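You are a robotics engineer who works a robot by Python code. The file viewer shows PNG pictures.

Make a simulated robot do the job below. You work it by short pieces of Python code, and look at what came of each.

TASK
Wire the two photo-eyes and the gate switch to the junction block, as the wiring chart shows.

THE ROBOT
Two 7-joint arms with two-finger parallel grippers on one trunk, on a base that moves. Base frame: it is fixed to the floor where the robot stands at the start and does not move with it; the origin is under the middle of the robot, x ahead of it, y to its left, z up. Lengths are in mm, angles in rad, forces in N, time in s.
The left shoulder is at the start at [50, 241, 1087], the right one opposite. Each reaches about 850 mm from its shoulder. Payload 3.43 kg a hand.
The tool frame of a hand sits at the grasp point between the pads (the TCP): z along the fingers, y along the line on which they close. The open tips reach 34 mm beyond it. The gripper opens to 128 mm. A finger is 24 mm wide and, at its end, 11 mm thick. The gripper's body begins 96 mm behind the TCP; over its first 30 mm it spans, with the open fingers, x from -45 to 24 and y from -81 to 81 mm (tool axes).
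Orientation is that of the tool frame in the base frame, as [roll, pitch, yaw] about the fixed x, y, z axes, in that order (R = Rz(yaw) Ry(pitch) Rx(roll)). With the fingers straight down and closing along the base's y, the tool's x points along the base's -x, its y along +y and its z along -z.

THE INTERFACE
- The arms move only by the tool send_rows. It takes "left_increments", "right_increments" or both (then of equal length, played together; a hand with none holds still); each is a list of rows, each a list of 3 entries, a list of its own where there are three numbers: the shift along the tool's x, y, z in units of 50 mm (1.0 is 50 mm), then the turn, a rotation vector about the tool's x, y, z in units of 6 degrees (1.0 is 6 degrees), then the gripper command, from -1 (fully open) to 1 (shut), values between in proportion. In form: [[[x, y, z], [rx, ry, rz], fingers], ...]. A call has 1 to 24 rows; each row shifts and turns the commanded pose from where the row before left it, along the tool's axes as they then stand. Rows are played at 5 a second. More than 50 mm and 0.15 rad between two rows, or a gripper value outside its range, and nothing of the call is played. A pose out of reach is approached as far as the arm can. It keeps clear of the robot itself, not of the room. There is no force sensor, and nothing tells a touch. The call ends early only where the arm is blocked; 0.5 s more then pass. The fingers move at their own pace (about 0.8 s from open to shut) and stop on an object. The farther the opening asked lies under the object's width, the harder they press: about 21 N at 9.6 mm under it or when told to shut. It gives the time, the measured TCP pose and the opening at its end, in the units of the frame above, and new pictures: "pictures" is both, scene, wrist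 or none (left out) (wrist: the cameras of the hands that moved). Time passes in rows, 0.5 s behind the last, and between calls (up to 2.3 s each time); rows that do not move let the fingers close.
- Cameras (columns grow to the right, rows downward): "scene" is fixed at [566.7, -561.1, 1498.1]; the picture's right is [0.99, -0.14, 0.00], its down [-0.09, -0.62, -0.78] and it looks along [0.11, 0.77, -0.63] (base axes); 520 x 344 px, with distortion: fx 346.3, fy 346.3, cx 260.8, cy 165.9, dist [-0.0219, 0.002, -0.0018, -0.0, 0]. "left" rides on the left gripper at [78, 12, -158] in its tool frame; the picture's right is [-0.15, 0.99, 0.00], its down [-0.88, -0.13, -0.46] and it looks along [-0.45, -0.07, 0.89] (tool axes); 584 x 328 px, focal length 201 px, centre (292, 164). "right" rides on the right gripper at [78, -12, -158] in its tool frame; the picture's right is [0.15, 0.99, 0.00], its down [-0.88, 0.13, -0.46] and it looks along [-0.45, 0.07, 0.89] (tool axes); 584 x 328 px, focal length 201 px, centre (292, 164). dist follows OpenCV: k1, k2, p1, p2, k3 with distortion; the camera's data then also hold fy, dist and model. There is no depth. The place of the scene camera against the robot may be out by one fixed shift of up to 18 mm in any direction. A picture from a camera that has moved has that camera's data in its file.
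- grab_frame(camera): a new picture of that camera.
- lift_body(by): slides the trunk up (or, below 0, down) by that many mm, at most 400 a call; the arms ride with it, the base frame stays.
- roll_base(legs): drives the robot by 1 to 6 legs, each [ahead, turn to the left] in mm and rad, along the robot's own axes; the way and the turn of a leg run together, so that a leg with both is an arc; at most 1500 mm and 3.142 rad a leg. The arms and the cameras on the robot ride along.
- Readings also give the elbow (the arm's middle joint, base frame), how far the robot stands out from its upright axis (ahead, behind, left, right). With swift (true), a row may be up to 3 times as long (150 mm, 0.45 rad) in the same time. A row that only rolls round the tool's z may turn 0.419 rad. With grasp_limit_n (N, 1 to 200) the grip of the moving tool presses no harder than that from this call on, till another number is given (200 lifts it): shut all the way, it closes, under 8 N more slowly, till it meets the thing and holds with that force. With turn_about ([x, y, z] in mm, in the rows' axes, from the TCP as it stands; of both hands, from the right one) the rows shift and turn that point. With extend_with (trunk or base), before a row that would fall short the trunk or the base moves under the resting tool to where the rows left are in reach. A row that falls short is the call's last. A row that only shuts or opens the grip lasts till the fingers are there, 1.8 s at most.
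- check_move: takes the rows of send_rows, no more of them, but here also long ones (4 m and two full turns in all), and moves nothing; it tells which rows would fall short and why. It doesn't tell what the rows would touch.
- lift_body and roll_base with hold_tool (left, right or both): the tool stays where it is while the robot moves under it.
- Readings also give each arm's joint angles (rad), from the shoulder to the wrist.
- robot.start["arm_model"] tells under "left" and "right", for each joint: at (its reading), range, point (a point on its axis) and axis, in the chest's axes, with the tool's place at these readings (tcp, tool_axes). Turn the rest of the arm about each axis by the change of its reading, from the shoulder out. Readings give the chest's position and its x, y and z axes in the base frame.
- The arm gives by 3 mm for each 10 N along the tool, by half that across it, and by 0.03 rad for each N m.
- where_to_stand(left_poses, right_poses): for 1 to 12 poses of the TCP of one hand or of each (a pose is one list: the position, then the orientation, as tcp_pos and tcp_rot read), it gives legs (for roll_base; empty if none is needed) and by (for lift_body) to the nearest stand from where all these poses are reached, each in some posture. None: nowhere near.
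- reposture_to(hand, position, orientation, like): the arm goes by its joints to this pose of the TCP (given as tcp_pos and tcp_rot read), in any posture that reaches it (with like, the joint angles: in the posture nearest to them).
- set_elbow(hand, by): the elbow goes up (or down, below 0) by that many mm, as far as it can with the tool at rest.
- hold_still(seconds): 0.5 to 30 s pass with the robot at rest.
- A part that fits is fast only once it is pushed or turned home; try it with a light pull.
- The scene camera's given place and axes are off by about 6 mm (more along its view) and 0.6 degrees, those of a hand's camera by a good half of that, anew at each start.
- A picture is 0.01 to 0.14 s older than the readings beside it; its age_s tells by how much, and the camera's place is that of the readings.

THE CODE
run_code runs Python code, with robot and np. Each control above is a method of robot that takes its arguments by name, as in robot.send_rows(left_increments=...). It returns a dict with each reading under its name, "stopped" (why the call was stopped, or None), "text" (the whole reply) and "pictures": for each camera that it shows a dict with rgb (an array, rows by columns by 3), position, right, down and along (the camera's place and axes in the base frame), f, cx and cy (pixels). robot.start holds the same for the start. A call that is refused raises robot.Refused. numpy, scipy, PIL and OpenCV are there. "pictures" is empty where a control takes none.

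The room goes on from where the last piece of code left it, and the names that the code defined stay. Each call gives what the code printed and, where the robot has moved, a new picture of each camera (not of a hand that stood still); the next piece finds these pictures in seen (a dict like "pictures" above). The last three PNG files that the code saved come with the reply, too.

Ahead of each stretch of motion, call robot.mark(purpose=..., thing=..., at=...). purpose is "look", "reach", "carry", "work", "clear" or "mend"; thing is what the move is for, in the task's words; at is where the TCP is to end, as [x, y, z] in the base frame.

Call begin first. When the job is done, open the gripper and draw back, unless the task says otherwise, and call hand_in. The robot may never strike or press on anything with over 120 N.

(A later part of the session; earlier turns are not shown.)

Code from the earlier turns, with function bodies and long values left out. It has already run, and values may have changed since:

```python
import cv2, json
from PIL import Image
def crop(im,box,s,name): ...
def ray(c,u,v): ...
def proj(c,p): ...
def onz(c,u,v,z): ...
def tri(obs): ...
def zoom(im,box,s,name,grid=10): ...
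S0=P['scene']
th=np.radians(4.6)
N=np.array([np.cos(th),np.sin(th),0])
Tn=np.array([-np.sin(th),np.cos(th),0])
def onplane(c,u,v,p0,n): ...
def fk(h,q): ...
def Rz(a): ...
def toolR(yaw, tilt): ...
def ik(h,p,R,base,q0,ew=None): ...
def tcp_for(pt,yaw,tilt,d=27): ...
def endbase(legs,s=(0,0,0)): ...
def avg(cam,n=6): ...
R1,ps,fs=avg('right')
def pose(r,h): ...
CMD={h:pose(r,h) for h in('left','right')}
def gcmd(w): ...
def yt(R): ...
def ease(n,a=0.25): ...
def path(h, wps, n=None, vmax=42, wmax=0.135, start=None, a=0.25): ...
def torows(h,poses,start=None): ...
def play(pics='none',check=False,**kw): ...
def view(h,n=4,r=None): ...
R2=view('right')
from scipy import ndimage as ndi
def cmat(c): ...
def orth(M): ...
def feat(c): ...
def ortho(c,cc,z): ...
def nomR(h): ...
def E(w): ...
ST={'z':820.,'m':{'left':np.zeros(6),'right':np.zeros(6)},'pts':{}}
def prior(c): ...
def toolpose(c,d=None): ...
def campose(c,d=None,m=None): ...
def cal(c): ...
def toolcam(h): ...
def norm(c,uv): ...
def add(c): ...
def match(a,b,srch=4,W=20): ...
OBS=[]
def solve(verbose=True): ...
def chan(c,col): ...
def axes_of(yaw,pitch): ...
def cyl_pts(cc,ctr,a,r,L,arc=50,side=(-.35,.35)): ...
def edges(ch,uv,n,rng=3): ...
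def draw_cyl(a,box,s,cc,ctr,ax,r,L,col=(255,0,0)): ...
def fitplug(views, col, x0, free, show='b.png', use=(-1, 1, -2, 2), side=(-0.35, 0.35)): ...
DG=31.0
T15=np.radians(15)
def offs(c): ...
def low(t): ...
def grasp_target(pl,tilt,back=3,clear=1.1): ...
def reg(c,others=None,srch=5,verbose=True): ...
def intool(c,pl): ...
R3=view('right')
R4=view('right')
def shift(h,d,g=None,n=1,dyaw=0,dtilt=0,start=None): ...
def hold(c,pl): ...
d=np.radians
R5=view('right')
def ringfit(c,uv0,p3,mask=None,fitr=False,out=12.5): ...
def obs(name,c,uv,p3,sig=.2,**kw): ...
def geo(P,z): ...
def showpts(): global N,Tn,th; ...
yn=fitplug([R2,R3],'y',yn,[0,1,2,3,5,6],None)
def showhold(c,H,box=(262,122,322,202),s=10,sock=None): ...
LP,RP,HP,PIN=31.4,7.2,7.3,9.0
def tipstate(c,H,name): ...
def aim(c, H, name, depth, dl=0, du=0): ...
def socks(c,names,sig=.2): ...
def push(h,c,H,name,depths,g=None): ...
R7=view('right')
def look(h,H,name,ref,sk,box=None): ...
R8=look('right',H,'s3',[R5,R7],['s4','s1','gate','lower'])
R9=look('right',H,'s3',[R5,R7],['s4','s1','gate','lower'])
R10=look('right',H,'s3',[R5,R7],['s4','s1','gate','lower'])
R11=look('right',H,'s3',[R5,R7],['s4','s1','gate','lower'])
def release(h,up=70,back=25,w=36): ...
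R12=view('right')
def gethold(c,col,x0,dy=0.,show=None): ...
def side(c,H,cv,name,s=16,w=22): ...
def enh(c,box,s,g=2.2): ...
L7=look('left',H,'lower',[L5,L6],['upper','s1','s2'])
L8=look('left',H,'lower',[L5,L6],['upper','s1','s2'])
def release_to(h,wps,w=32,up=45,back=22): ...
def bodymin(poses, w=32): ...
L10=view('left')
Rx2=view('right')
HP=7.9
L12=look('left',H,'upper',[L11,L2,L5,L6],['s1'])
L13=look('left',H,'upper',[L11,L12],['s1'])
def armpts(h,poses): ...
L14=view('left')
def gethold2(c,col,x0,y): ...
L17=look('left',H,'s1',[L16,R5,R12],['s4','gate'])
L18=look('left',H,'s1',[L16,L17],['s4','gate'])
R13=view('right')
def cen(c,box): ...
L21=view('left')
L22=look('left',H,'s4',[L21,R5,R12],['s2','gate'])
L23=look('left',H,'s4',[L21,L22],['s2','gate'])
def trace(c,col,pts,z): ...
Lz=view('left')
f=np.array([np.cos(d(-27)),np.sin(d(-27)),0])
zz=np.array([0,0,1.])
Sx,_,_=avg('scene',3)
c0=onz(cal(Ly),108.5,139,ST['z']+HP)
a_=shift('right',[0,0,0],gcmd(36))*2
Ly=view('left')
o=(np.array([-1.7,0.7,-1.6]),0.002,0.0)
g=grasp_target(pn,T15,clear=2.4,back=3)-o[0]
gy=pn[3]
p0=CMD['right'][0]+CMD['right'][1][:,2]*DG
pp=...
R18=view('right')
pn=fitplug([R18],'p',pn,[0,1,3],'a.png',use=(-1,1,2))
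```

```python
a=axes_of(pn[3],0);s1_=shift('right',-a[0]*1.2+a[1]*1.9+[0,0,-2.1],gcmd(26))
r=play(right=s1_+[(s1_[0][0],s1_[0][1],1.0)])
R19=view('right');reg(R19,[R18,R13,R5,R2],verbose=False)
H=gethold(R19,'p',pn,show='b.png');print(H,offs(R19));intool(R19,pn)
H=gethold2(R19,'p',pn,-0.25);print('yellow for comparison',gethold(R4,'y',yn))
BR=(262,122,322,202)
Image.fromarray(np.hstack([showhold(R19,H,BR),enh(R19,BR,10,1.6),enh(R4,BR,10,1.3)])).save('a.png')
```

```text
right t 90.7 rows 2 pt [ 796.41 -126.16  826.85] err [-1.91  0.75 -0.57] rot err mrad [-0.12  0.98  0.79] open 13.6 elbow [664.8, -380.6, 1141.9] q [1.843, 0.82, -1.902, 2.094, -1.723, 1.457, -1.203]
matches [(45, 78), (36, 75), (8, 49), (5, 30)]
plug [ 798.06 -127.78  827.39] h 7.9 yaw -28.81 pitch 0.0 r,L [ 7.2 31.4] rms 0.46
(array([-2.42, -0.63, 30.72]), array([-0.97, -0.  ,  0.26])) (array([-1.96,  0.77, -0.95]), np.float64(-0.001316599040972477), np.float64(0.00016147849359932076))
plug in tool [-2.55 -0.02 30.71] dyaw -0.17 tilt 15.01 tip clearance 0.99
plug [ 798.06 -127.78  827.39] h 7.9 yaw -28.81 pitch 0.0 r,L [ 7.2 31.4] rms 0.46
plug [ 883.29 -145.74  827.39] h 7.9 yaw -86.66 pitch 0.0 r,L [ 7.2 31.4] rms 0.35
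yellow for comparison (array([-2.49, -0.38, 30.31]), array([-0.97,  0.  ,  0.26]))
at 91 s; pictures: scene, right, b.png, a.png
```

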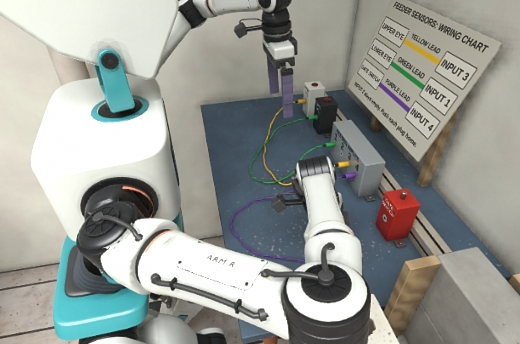

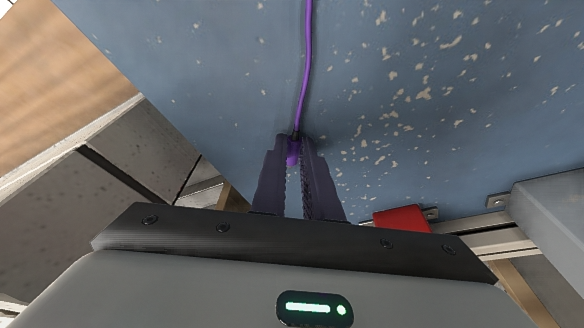

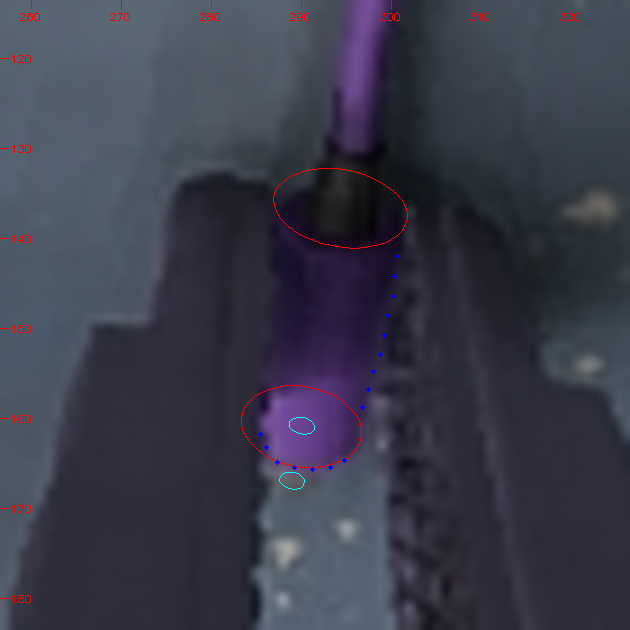

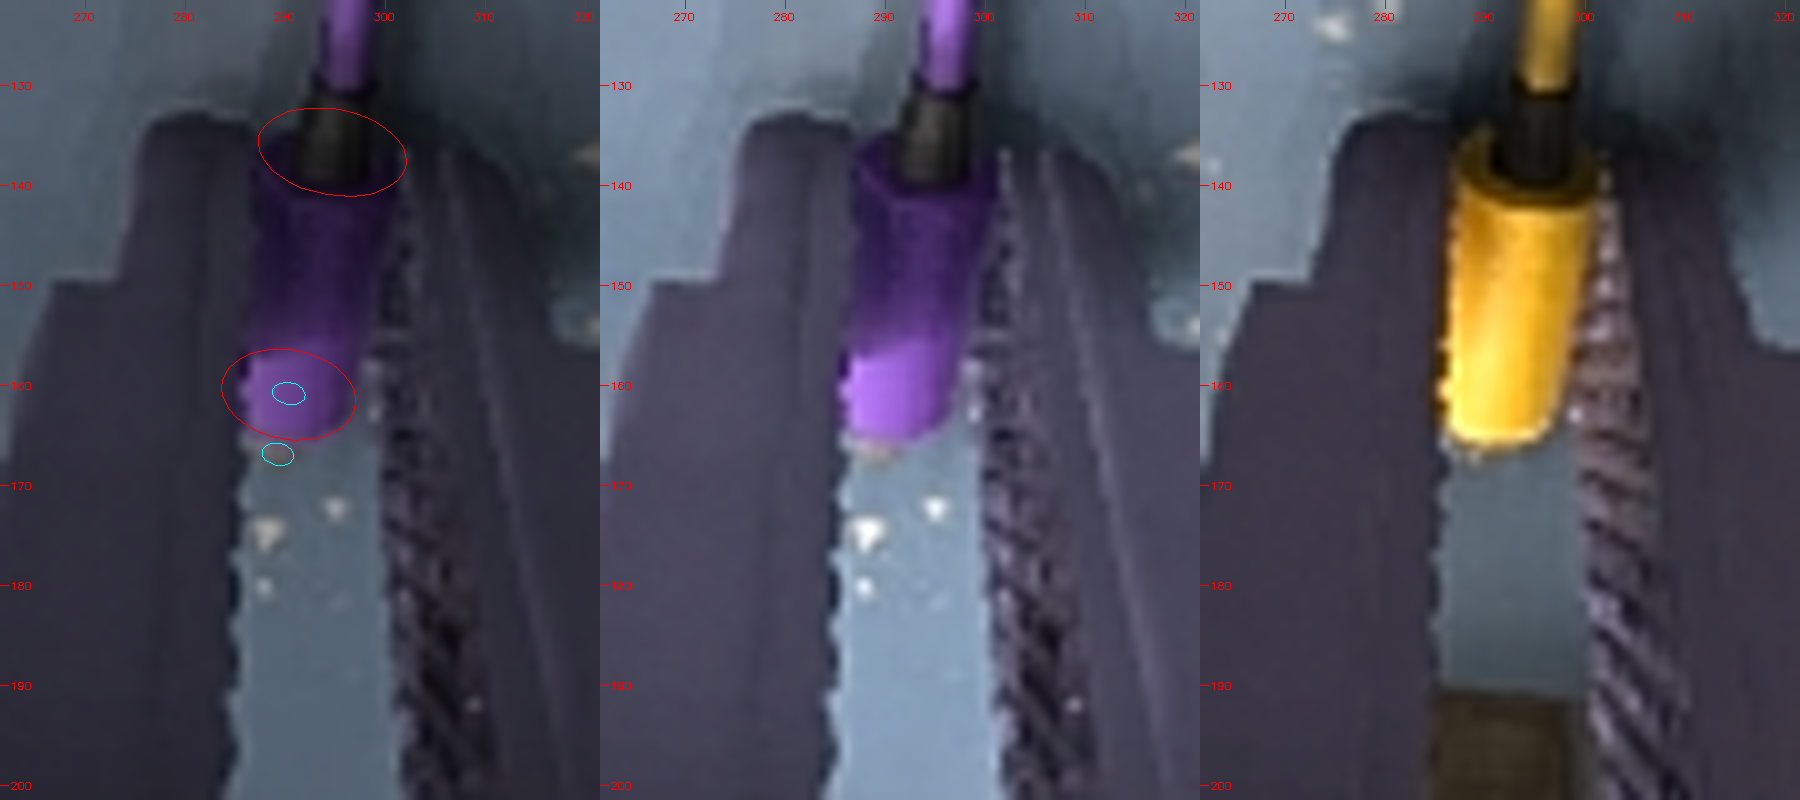

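```python
H=gethold2(R19,'p',pn,-0.4)
g,y_,t_=aim(R19,H,'gate',-7,dl=-0.8);print(g,np.degrees([y_,t_]))
p0=CMD['right'][0]+CMD['right'][1][:,2]*DG
pp=path('right',[(p0+[10,8,30],d(-22),t_,None),(g-N*30-Tn*6+[0,0,1],y_-.04,t_,None),(g,y_,t_,None)],vmax=30,a=0.3)
print(bodymin(pp));play(right=pp,check=True)
robot.mark(purpose="carry",thing="purple lead's plug to the gate switch",at=pp[-1][0].round().tolist())
r=play(right=pp)
R20=view('right');reg(R20,[R5,R7,R12,R13,R19,R3],verbose=False)
print({k:proj(cal(R20),v).round(1) for k,v in ST['pts'].items()})
socks(R20,['s2','gate*'],.25);solve(False)
H=gethold2(R19,'p',pn,-0.4);tipstate(R20,H,'gate')
Image.fromarray(np.hstack([showhold(R20,H,BR,sock=ST['pts']['gate']),enh(R20,BR,10,1.6)])).save('a.png')
```

```text
plug [ 798.06 -127.78  827.39] h 7.9 yaw -28.81 pitch 0.0 r,L [ 7.2 31.4] rms 0.46
[909.99 -39.33 874.64] [ 4.57 15.  ]
[[ 97. 100.  99.  93.  85.  71.  61.  58.]
 [132. 126. 112.  90.  67.  43.  25.  19.]]
8 every row is in reach
right t 92.8 rows 8 pt [908.09 -38.94 874.48] err [-1.99  0.37 -0.18] rot err mrad [ 0.82 -3.15 -1.05] open 13.5 elbow [699.1, -306.3, 1152.5] q [1.834, 0.567, -1.794, 1.593, -1.588, 1.367, -2.03]
matches [(8, 62), (10, 40), (15, 46), (36, 62), (46, 47), (6, 21)]
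{'gate': array([289.8, 170.3]), 'lower': array([660.3, 214.3]), 's1': array([544.3, 200.4]), 's2': array([506.9, 196. ]), 's3': array([468.5, 191.4]), 's4': array([428.9, 186.7]), 'upper': array([738.6, 223.6])}
s2 47 [506.93 195.91] [ 0.14 -0.13] 13.7
gate 47 [289.99 170.21] [ 0.21 -0.16] 9.6
plug [ 797.96 -127.71  827.41] h 7.9 yaw -28.8 pitch 0.0 r,L [ 7.2 31.4] rms 0.45
tip vs gate : depth -6.32 left -1.39 up 1.39 yaw -0.22 pitch -0.1
at 93 s; pictures: scene, right, a.png
```

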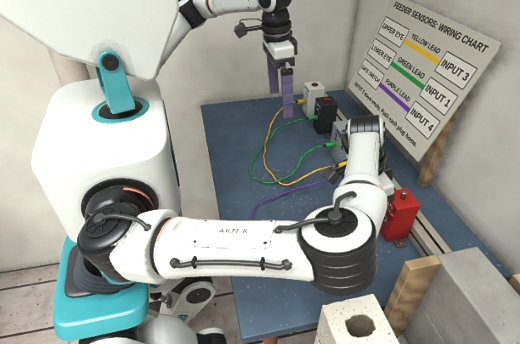

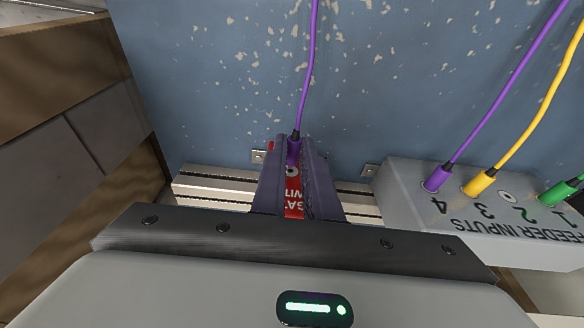

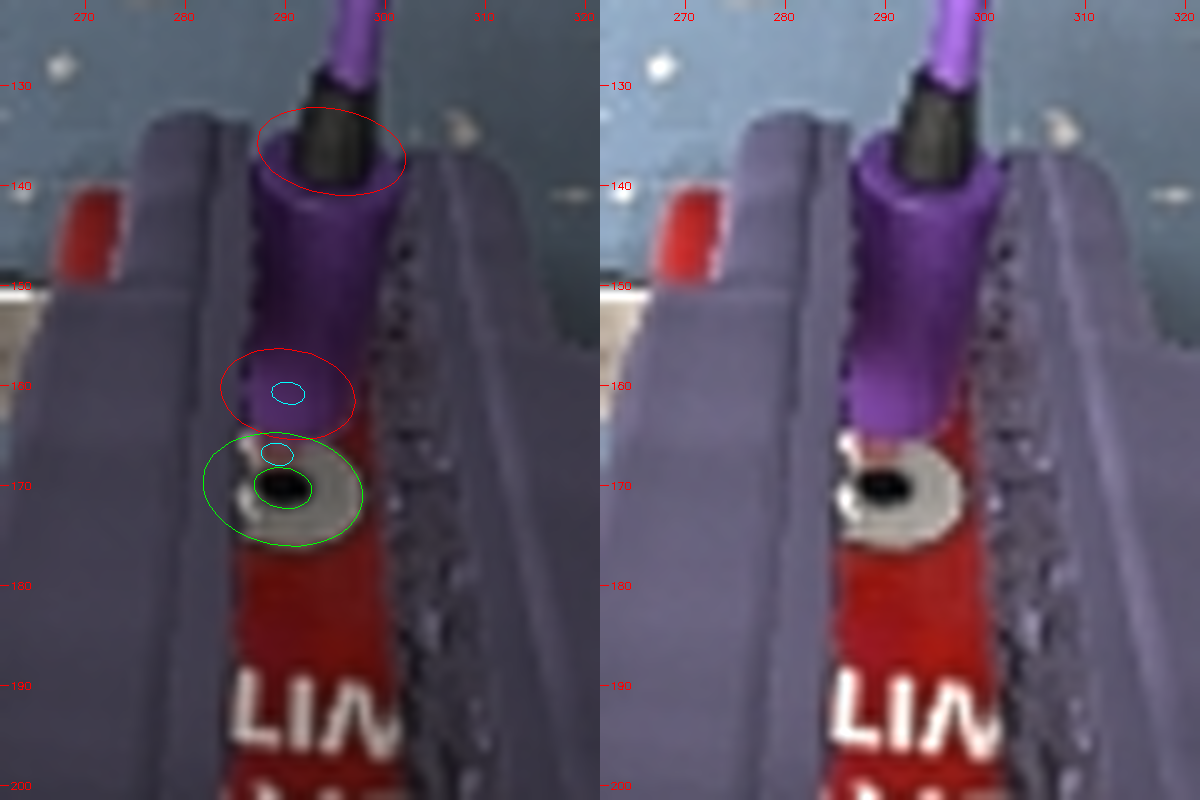

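```python
pp=push('right',R20,H,'gate',[-4.5,-2,0.5,3.5,7.5,11.5,15,18])
robot.mark(purpose="work",thing="push purple plug home in the gate switch",at=pp[-1][0].round().tolist())
r=play(right=pp)
R21=look('right',H,'gate',[R20,R5,R12],['s2']);print(offs(R20))
```

```text
right t 94.6 rows 8 pt [922.66 -36.6  873.64] err [-10.98  -0.28   0.57] rot err mrad [-5.82 16.11 -0.27] open 13.6 elbow [701.5, -297.9, 1146.7] q [1.813, 0.529, -1.787, 1.487, -1.567, 1.372, -2.107]
s2 48 [516.36 191.1 ] [ 0.19 -0.26] 14.2
tip vs gate : depth 8.48 left 0.17 up -0.27 yaw 0.37 pitch -0.77
offs (array([-10.81,  -0.37,   0.58]), np.float64(0.0012578024141753907), np.float64(-0.014702704787318166))
(array([-1.26,  0.41,  0.48]), np.float64(-0.005236048171950447), np.float64(-0.0018209538750207366))
at 95 s; pictures: scene, right, a.png
```

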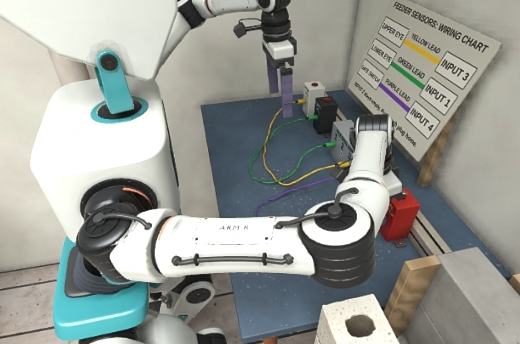

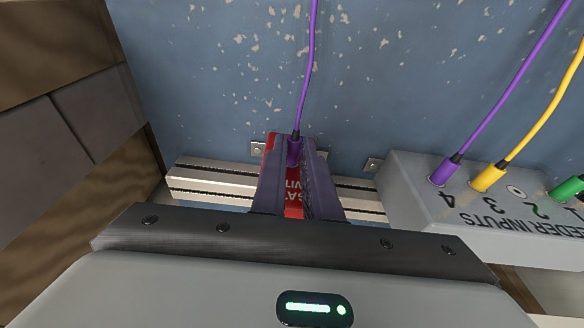

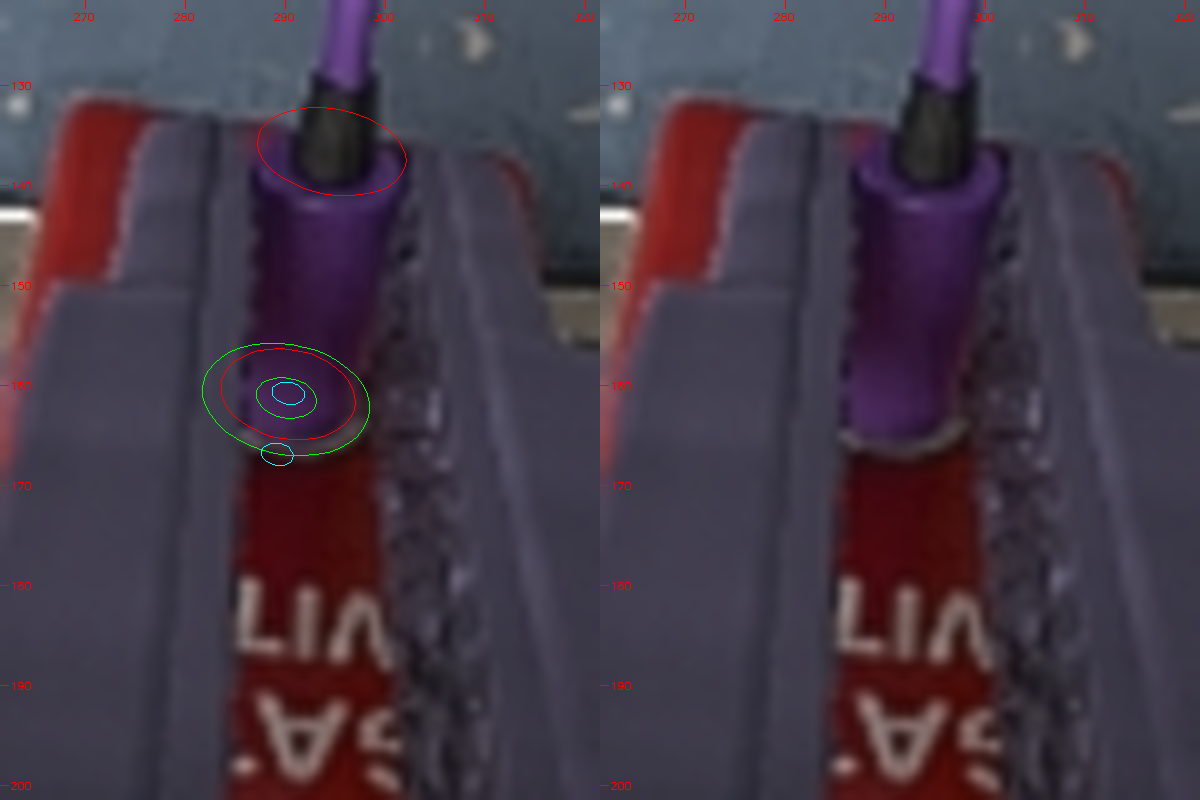

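```python
r=play(right=shift('right',N*3,n=2))
R22=look('right',H,'gate',[R20,R21],['s2'])
```

```text
right t 95.4 rows 2 pt [922.8  -36.56 873.77] err [-13.57  -0.42   0.77] rot err mrad [-7.55 25.   -0.5 ] open 13.6 elbow [705.0, -297.0, 1149.5] q [1.81, 0.52, -1.787, 1.468, -1.559, 1.379, -2.119]
s2 49 [516.87 191.34] [ 0.06 -0.19] 13.0
tip vs gate : depth 8.55 left 0.16 up -0.32 yaw 0.33 pitch -1.36
offs (array([-13.74,  -0.61,   0.79]), np.float64(0.0006832615081782123), np.float64(-0.025008923087857682))
at 95 s; pictures: scene, a.png
```

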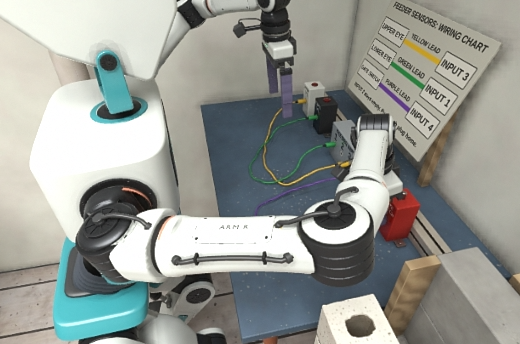

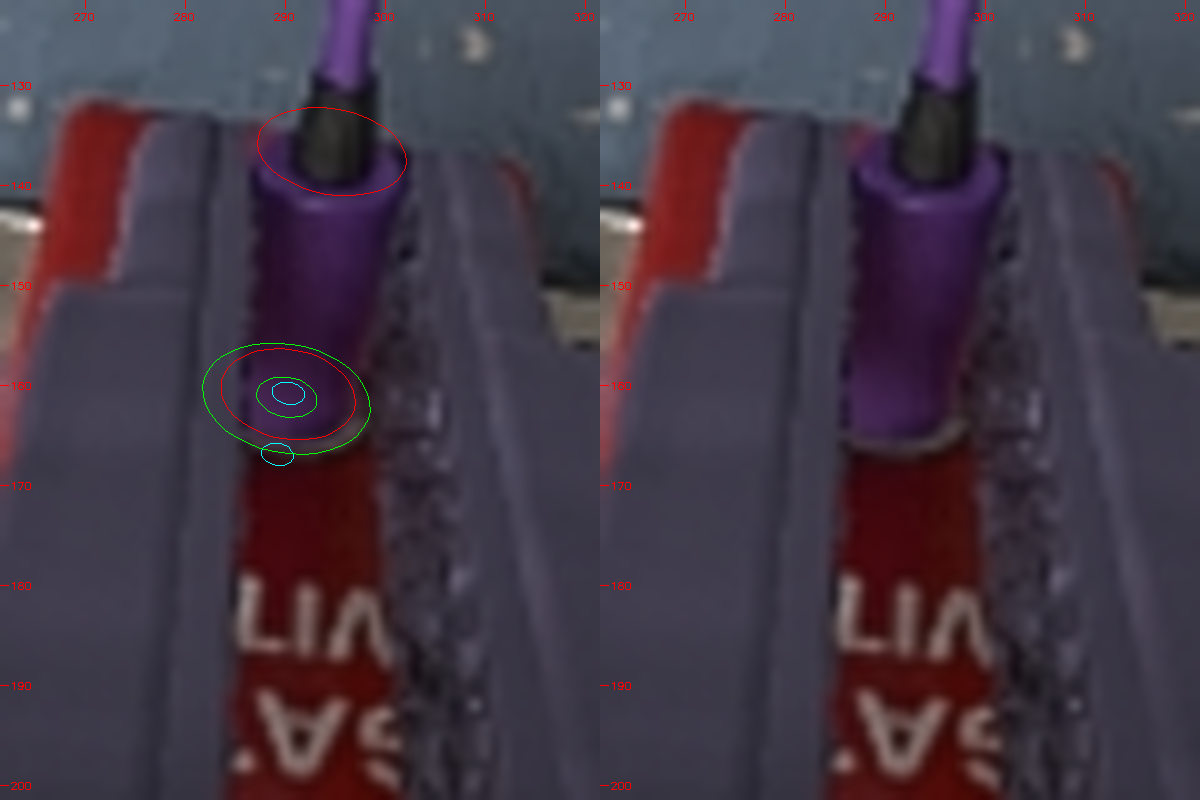

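```python
pp=shift('right',-N*14.7,n=3)
robot.mark(purpose="work",thing="light pull on purple plug in the gate switch",at=pp[-1][0].round().tolist())
r=play(right=pp)
R23=look('right',H,'gate',[R20,R21],['s2'])
zoom(R23['rgb'],(400,130,584,230),8,'b.png',10)
```

```text
right t 96.2 rows 3 pt [923.39 -36.75 873.06] err [ 0.58  0.34 -0.23] rot err mrad [ -0.57 -11.54  -0.53] open 13.6 elbow [700.6, -303.6, 1150.4] q [1.819, 0.548, -1.789, 1.536, -1.599, 1.356, -2.07]
s2 50 [516.49 190.78] [ 0.52 -0.2 ] 12.7
tip vs gate : depth 8.22 left 0.16 up -0.01 yaw 0.27 pitch 0.52
offs (array([0.59, 0.54, 0.22]), np.float64(-0.0004767682047210897), np.float64(0.007766943615860722))
at 96 s; pictures: scene, left, a.png, b.png
```

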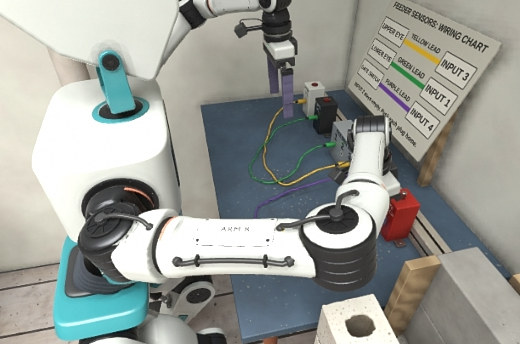

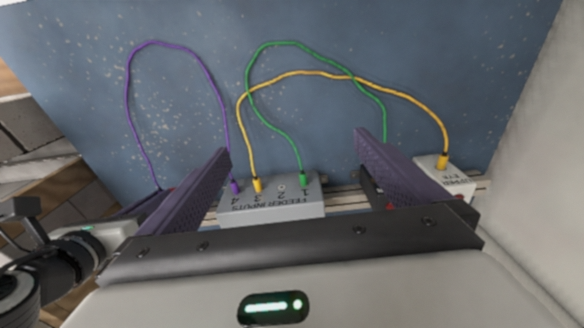

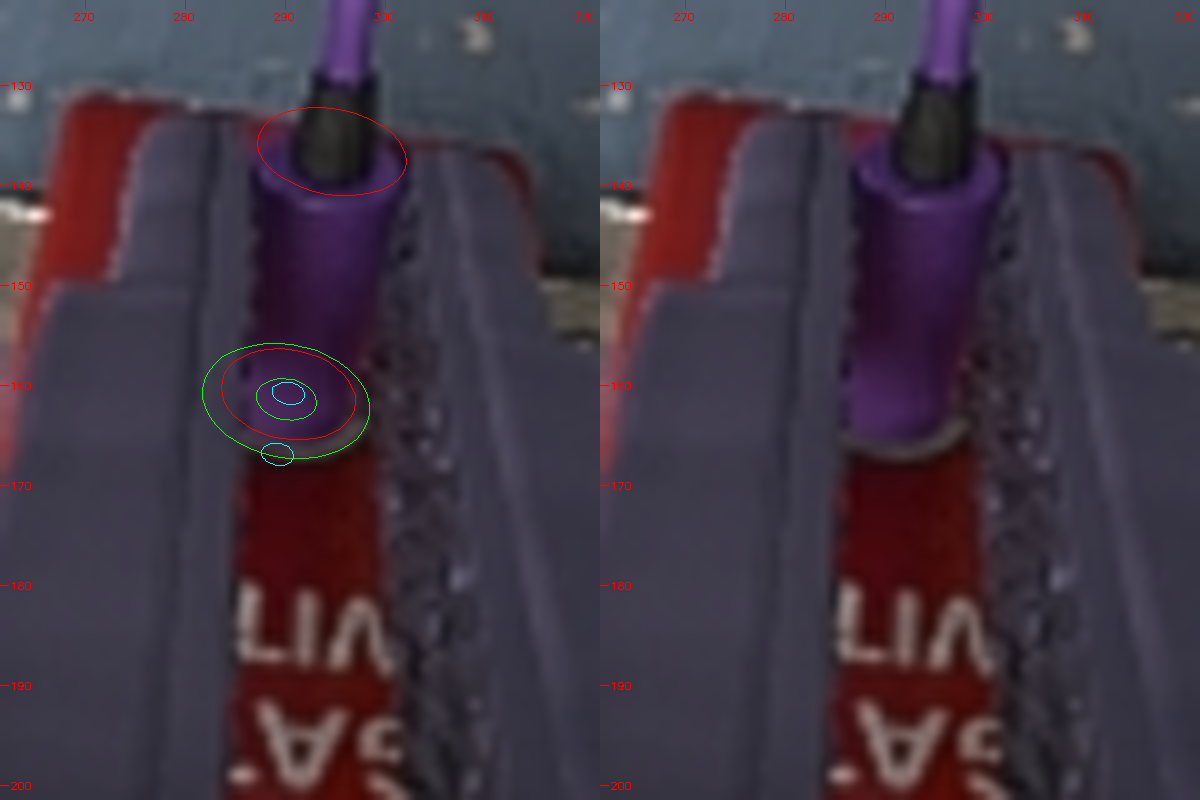

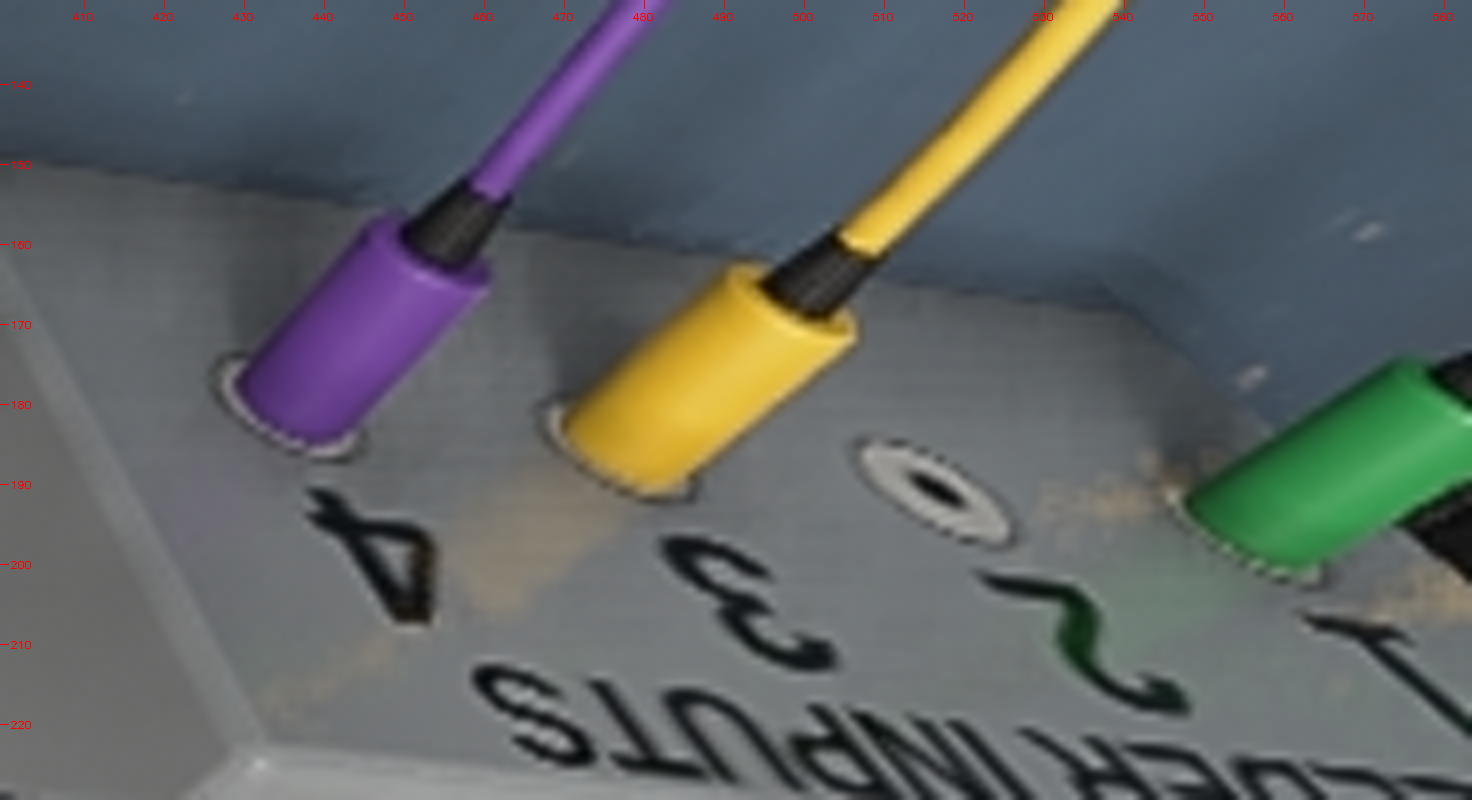

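```python
a_,b_=release_to('right',[([790,-20,1010],th,d(12),128)],up=55)
print(bodymin(b_));play(right=b_,check=True)
robot.mark(purpose="clear",thing="purple plug in the gate switch",at=b_[-1][0].round().tolist())
r=play(right=a_+b_)
R24=view('right',6);reg(R24,[R20,R13,R5,R12,R1],verbose=False);socks(R24,['s2']);solve(False)
def bootend(c,name):
    # distance from the socket's face to the end of the black boot, along the plug's axis
    cc=cal(c);t=np.arange(32,52,.1);uv=proj(cc,ST['pts'][name]-np.outer(t,N)+[0,0,0.0]);im=c['f32']
    v=ndi.map_coordinates(im.max(2),uv.T[::-1],order=3,mode='nearest');g=ndi.gaussian_filter1d(v,5,order=1);return round(float(t[g.argmax()]),1)
for c in (R23,R24,R12):
    print({n:bootend(c,n) for n in('gate','s4','s3','s1','lower','upper') if 0<proj(cal(c),ST['pts'][n]-N*45)[0]<584})
zoom(R24['rgb'],(230,100,584,250),5,'a.png',20)
Sx,_,_=avg('scene',4);zoom(Sx['rgb'],(200,70,440,270),6,'b.png',0)
```

```text
[[ 71. 110. 145. 181. 216. 230.]
 [ 10.  27.  51.  87. 129. 149.]]
6 every row is in reach
right t 98.4 rows 9 pt [ 787.58  -19.68 1009.03] err [-2.67  0.31 -1.02] rot err mrad [ 0.1  -8.58  1.99] open 127.9 elbow [667.2, -314.9, 1225.5] q [2.114, 0.574, -1.634, 1.824, -1.283, 1.63, -1.815]
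matches [(47, 55), (36, 94), (8, 78), (15, 53), (3, 92)]
s2 51 [398.44 186.99] [2.97 6.24] 6.7
{'gate': 40.3, 's4': 39.4, 's3': 39.1}
{'gate': 40.5, 's4': 43.2, 's3': 50.0, 's1': 37.8, 'lower': 39.3, 'upper': 50.9}
{'gate': 49.8, 's4': 34.4, 's3': 38.7, 's1': 48.6, 'lower': 34.9, 'upper': 45.9}
at 98 s; pictures: scene, right, a.png, b.png
```

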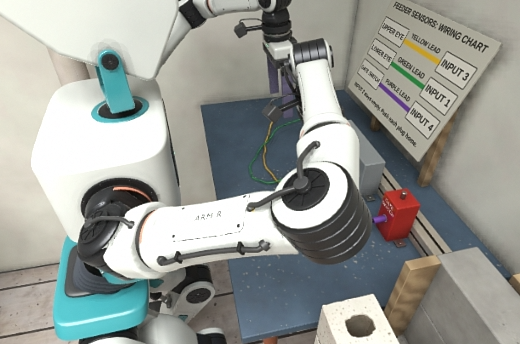

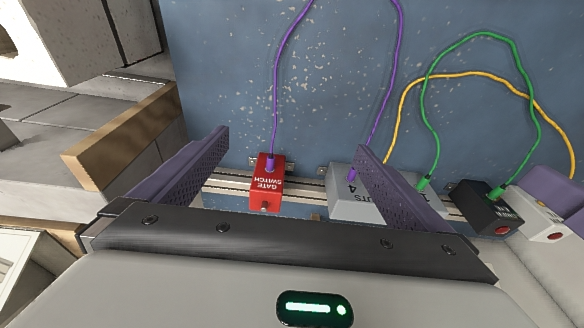

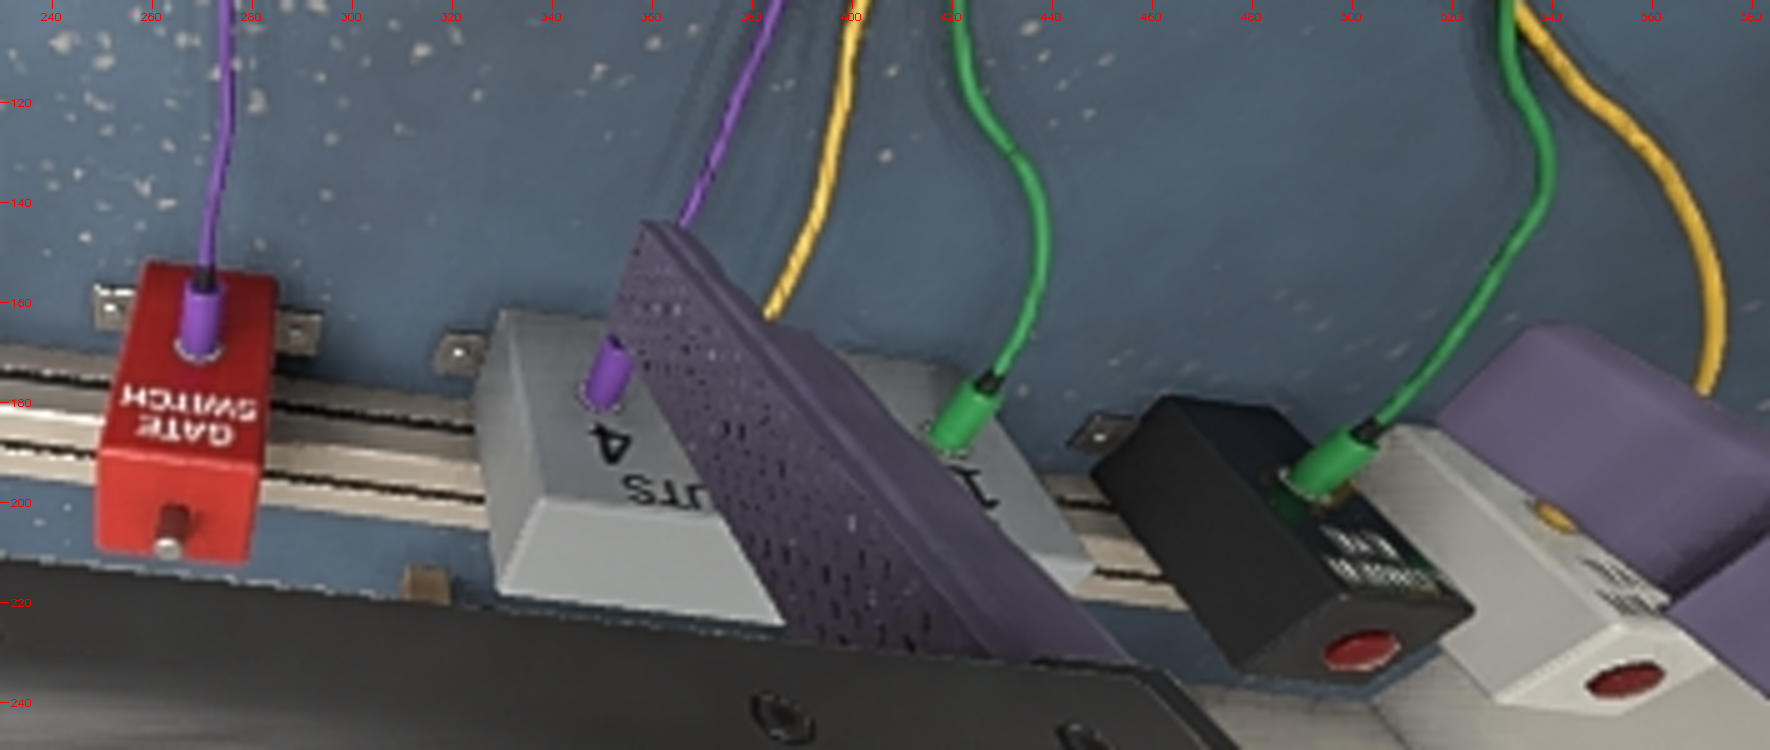

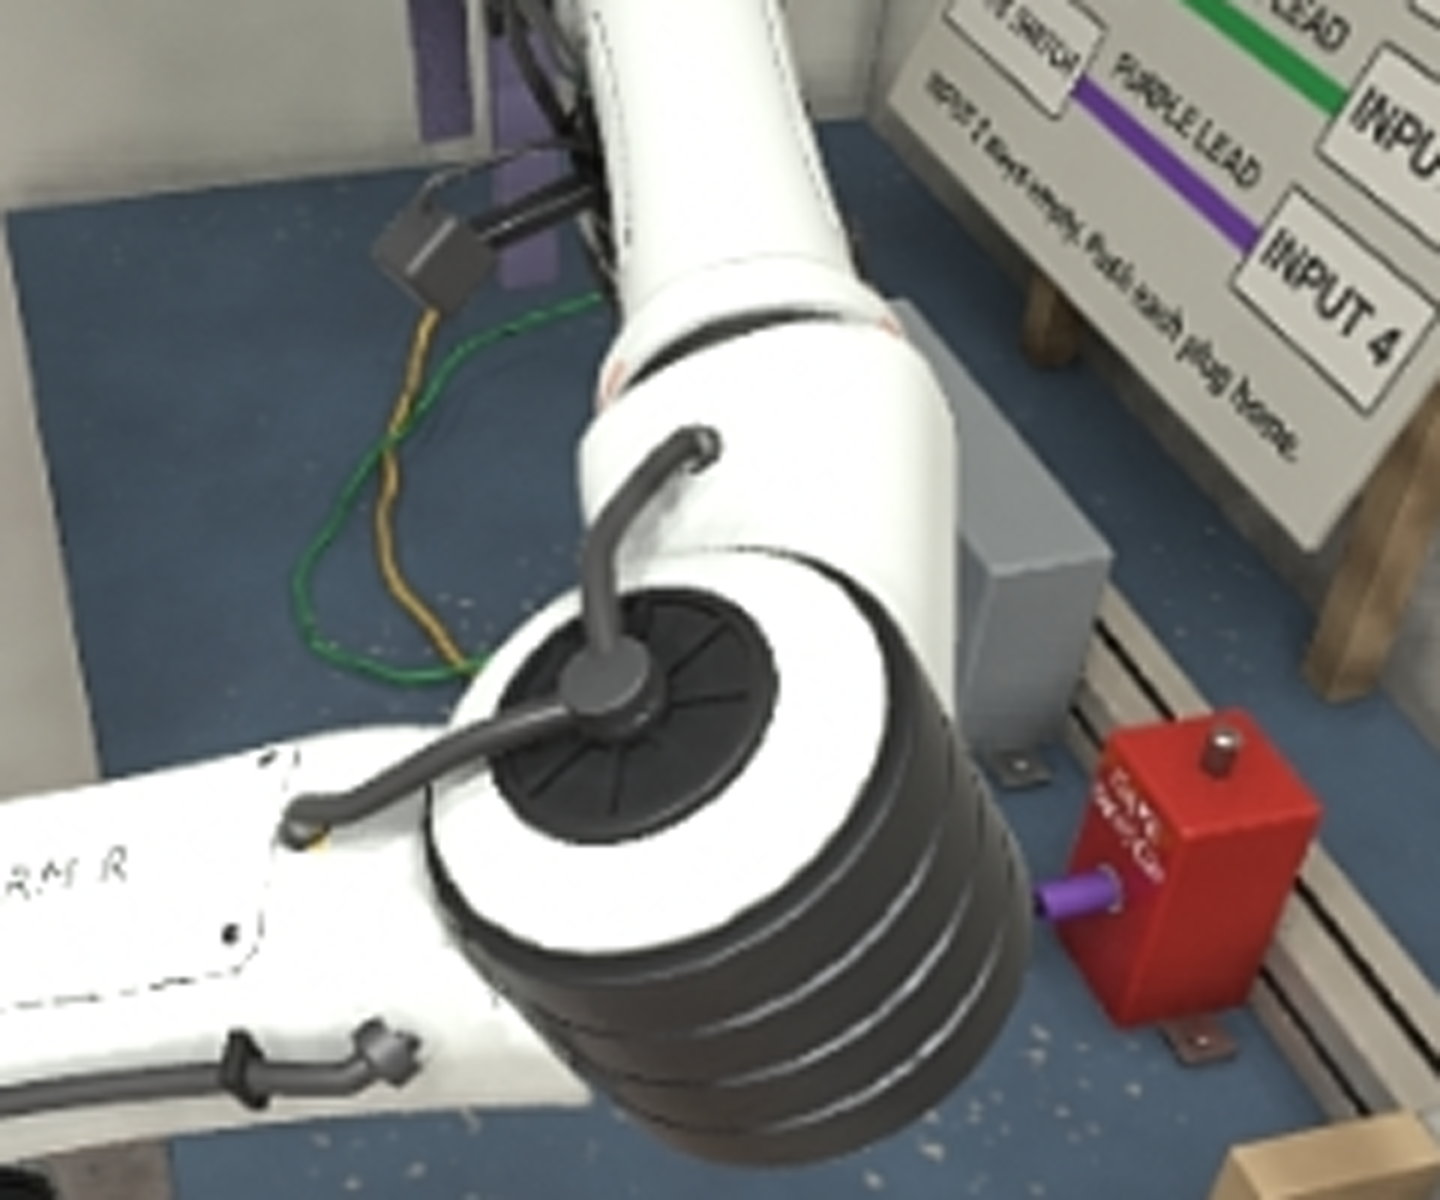

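```python
OBS[:]=[o for o in OBS if not(o[0]=='s2' and o[1]==R24['id'])];socks_=None;solve(False)
print('right s3',[bootend(c,'s3') for c in(R8,R9,R10,R11,R12,R21,R22,R23)])
print('right s4',[bootend(c,'s4') for c in(R20,R21,R22,R23)])
print('right gate',[bootend(c,'gate') for c in(R20,R21,R22,R23,R24)])
print('left',[(n,bootend(c,n)) for c,n in((L7,'lower'),(L8,'lower'),(L12,'upper'),(L13,'upper'),(L17,'s1'),(L18,'s1'),(L22,'s4'),(L23,'s4'),(L23,'s3'),(L23,'s1'))])
def rect(c,name,g=1.3):
    # the plug's surroundings, drawn on the level plane through the socket
    t,s=np.meshgrid(np.arange(-12,52,.1),np.arange(-14,14,.1),indexing='ij');P=ST['pts'][name]-t.reshape(-1,1)*N+s.reshape(-1,1)*Tn;uv=proj(cal(c),P).reshape(*t.shape,2).astype(np.float32)
    a=np.clip(cv2.remap(c['f32'],uv[...,0],uv[...,1],cv2.INTER_CUBIC)*g,0,255).astype(np.uint8).copy()
    for k in(0,10,20,30,40): cv2.line(a,(0,(k+12)*10),(25,(k+12)*10),(255,255,0),1);cv2.line(a,(255,(k+12)*10),(280,(k+12)*10),(255,255,0),1)
    return a
Image.fromarray(np.hstack([rect(R10,'s3'),rect(R11,'s3'),rect(R22,'gate'),rect(R23,'gate'),rect(R12,'s3'),rect(R24,'gate'),rect(R23,'s4')])).save('a.png')
```

```text
right s3 [38.7, 38.2, 37.8, 38.4, 38.7, 39.0, 38.9, 39.1]
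right s4 [38.9, 39.2, 39.1, 39.4]
right gate [37.4, 38.8, 38.5, 40.3, 40.5]
left [('lower', 37.8), ('lower', 39.1), ('upper', 37.7), ('upper', 38.3), ('s1', 37.9), ('s1', 38.5), ('s4', 37.9), ('s4', 38.8), ('s3', 38.2), ('s1', 38.5)]
at 98 s; pictures: a.png
```

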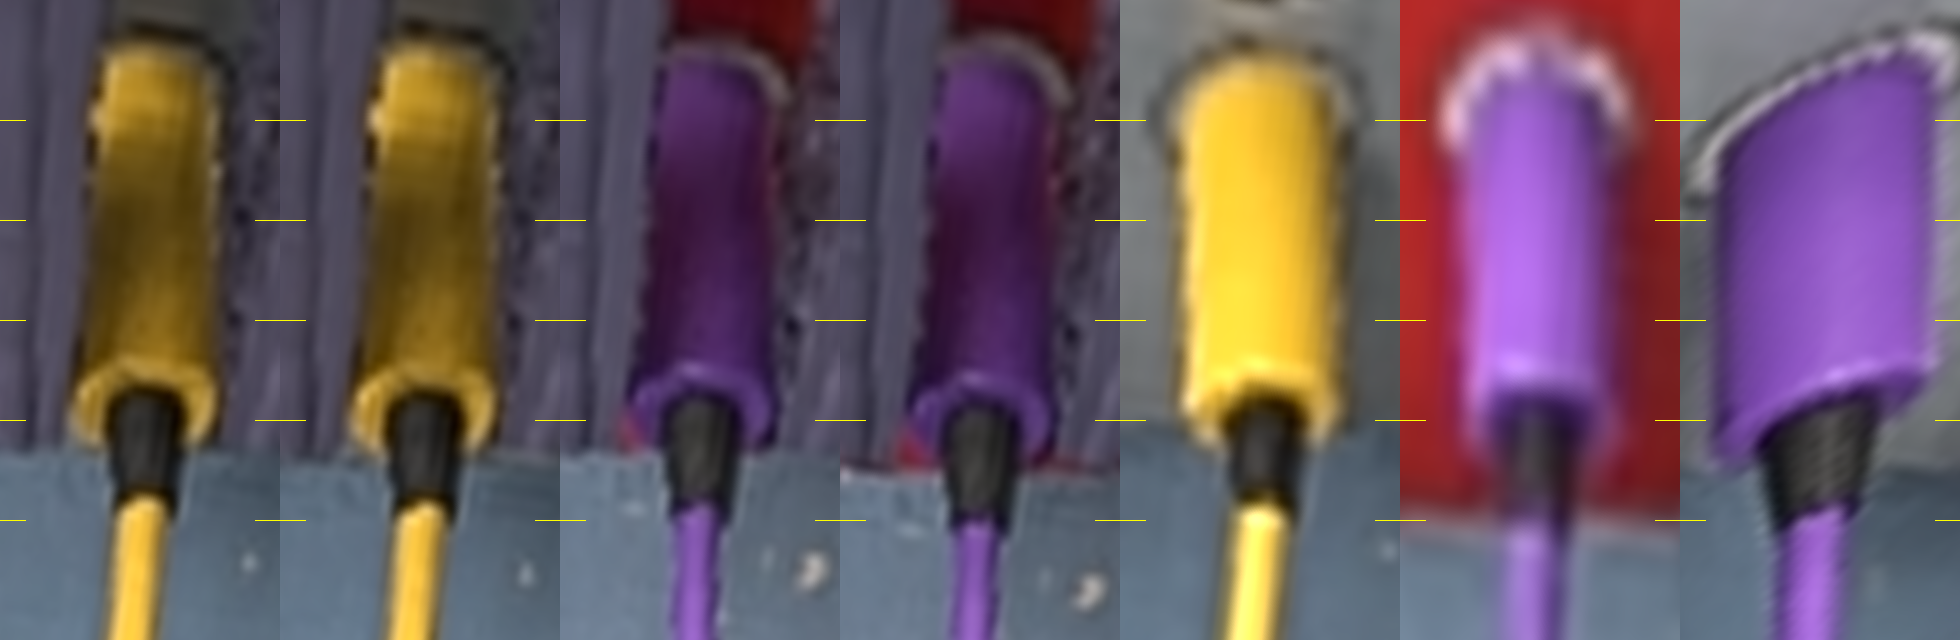

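```python
def boot(c,name):
    cc=cal(c);S=ST['pts'][name];v=cc['position']-(S-N*35);w=v-(v@N)*N;w/=np.linalg.norm(w);out=[]
    for rad,(t0,t1),sg in((3.7,(25,35),-1),(2.5,(35,46),1)):
        t=np.arange(t0,t1,.05);uv=proj(cc,S-np.outer(t,N)+w*rad);ch=c['f32'].max(2)
        p=ndi.map_coordinates(ch,uv.T[::-1],order=3,mode='nearest')
        if sg<0: p=p[::-1];t=t[::-1]
        i0=p[:100].argmin();hi=p[i0:].max();lv=(p[i0]+min(hi,p[i0:i0+140].max()))/2;out.append(round(float(t[i0+np.argmax(p[i0:]>lv)]),1))
    return out
R25=view('right',16);R25.update(d=R24['d'].copy(),prior=R24['prior'])
Sx,_,_=avg('scene',16);Sx.update(hand='scene',d=S0['d'].copy(),prior=S0['prior'])
for nm,c,ns in(('R12',R12,['s3']),('Rx2',Rx2,['s3','lower']),('R20',R20,['s4','s3']),('R23',R23,['s4','s3']),('R25',R25,['gate','s1','lower']),('L10',L10,['lower']),('L21',L21,['s3','s1']),('Lz',Lz,['s4','s3','s1','upper']),('R11 held',R11,['s3']),('R23 held',R23,['gate']),('R10 push',R10,['s3']),('R22 push',R22,['gate']),('scene',Sx,['gate'])):
    print(nm,{n:boot(c,n) for n in ns})
def ov(c,name,w,s):
    S=ST['pts'][name];u,v=proj(cal(c),S-N*18).astype(int);box=np.array([u-w,v-w,u+w,v+w]);a=zoom(c['rgb'],box,s,None,0)
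    draw_cyl(a,box,s,cal(c),S-N*15,N,7.2,30,(255,255,0));draw_cyl(a,box,s,cal(c),S,N,9,0,(0,255,0));draw_cyl(a,box,s,cal(c),S-N*40,N,3,0,(0,255,255));return a
Image.fromarray(np.hstack([ov(R25,'gate',14,20),ov(R25,'s4',14,20),ov(Sx,'gate',14,20)])).save('a.png')
```

```text
R12 {'s3': [28.7, 40.1]}
Rx2 {'s3': [29.0, 39.9], 'lower': [29.5, 40.5]}
R20 {'s4': [28.9, 40.1], 's3': [29.4, 40.1]}
R23 {'s4': [29.1, 40.4], 's3': [29.8, 40.0]}
R25 {'gate': [30.0, 40.7], 's1': [29.1, 39.2], 'lower': [29.3, 40.2]}
L10 {'lower': [29.3, 40.2]}
L21 {'s3': [29.5, 39.9], 's1': [28.7, 39.8]}
Lz {'s4': [30.5, 39.5], 's3': [30.7, 38.7], 's1': [30.4, 39.0], 'upper': [30.4, 39.1]}
R11 held {'s3': [29.2, 40.0]}
R23 held {'gate': [29.8, 41.9]}
R10 push {'s3': [28.6, 39.3]}
R22 push {'gate': [28.8, 40.0]}
scene {'gate': [29.7, 39.9]}
at 98 s; pictures: a.png
```

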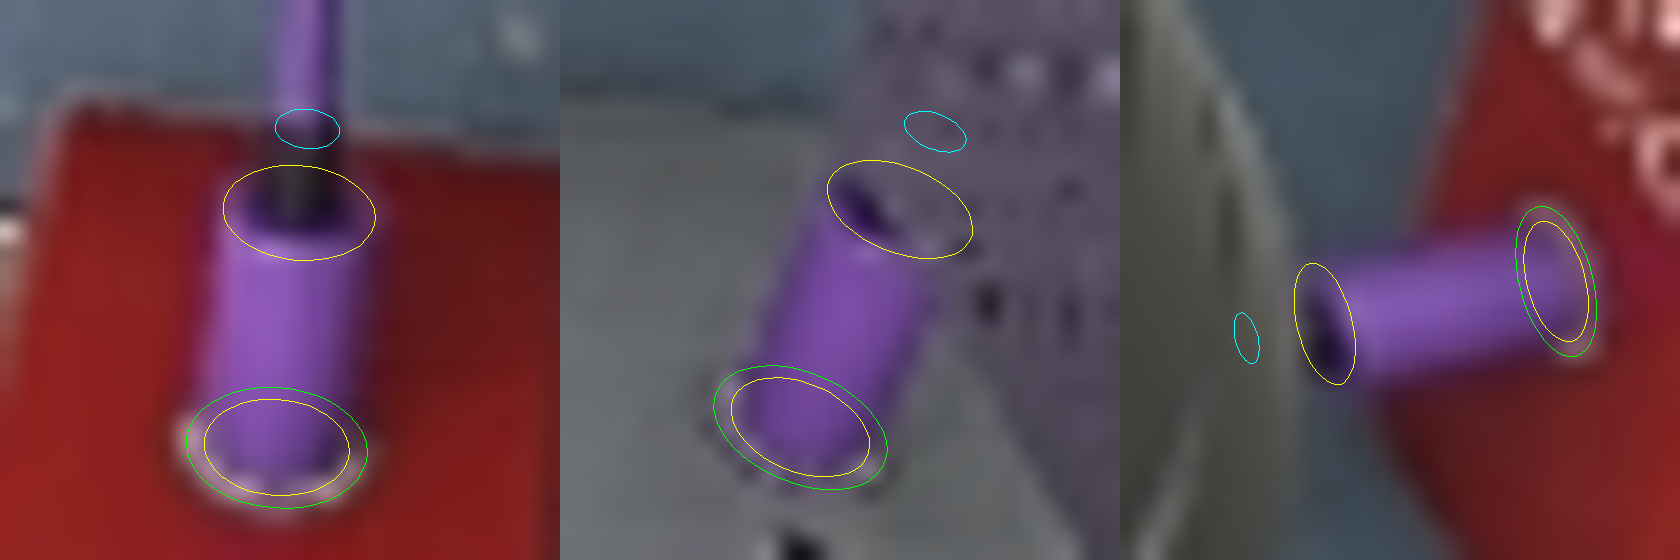

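Request:
hand_in()

```text
Handed in.
```

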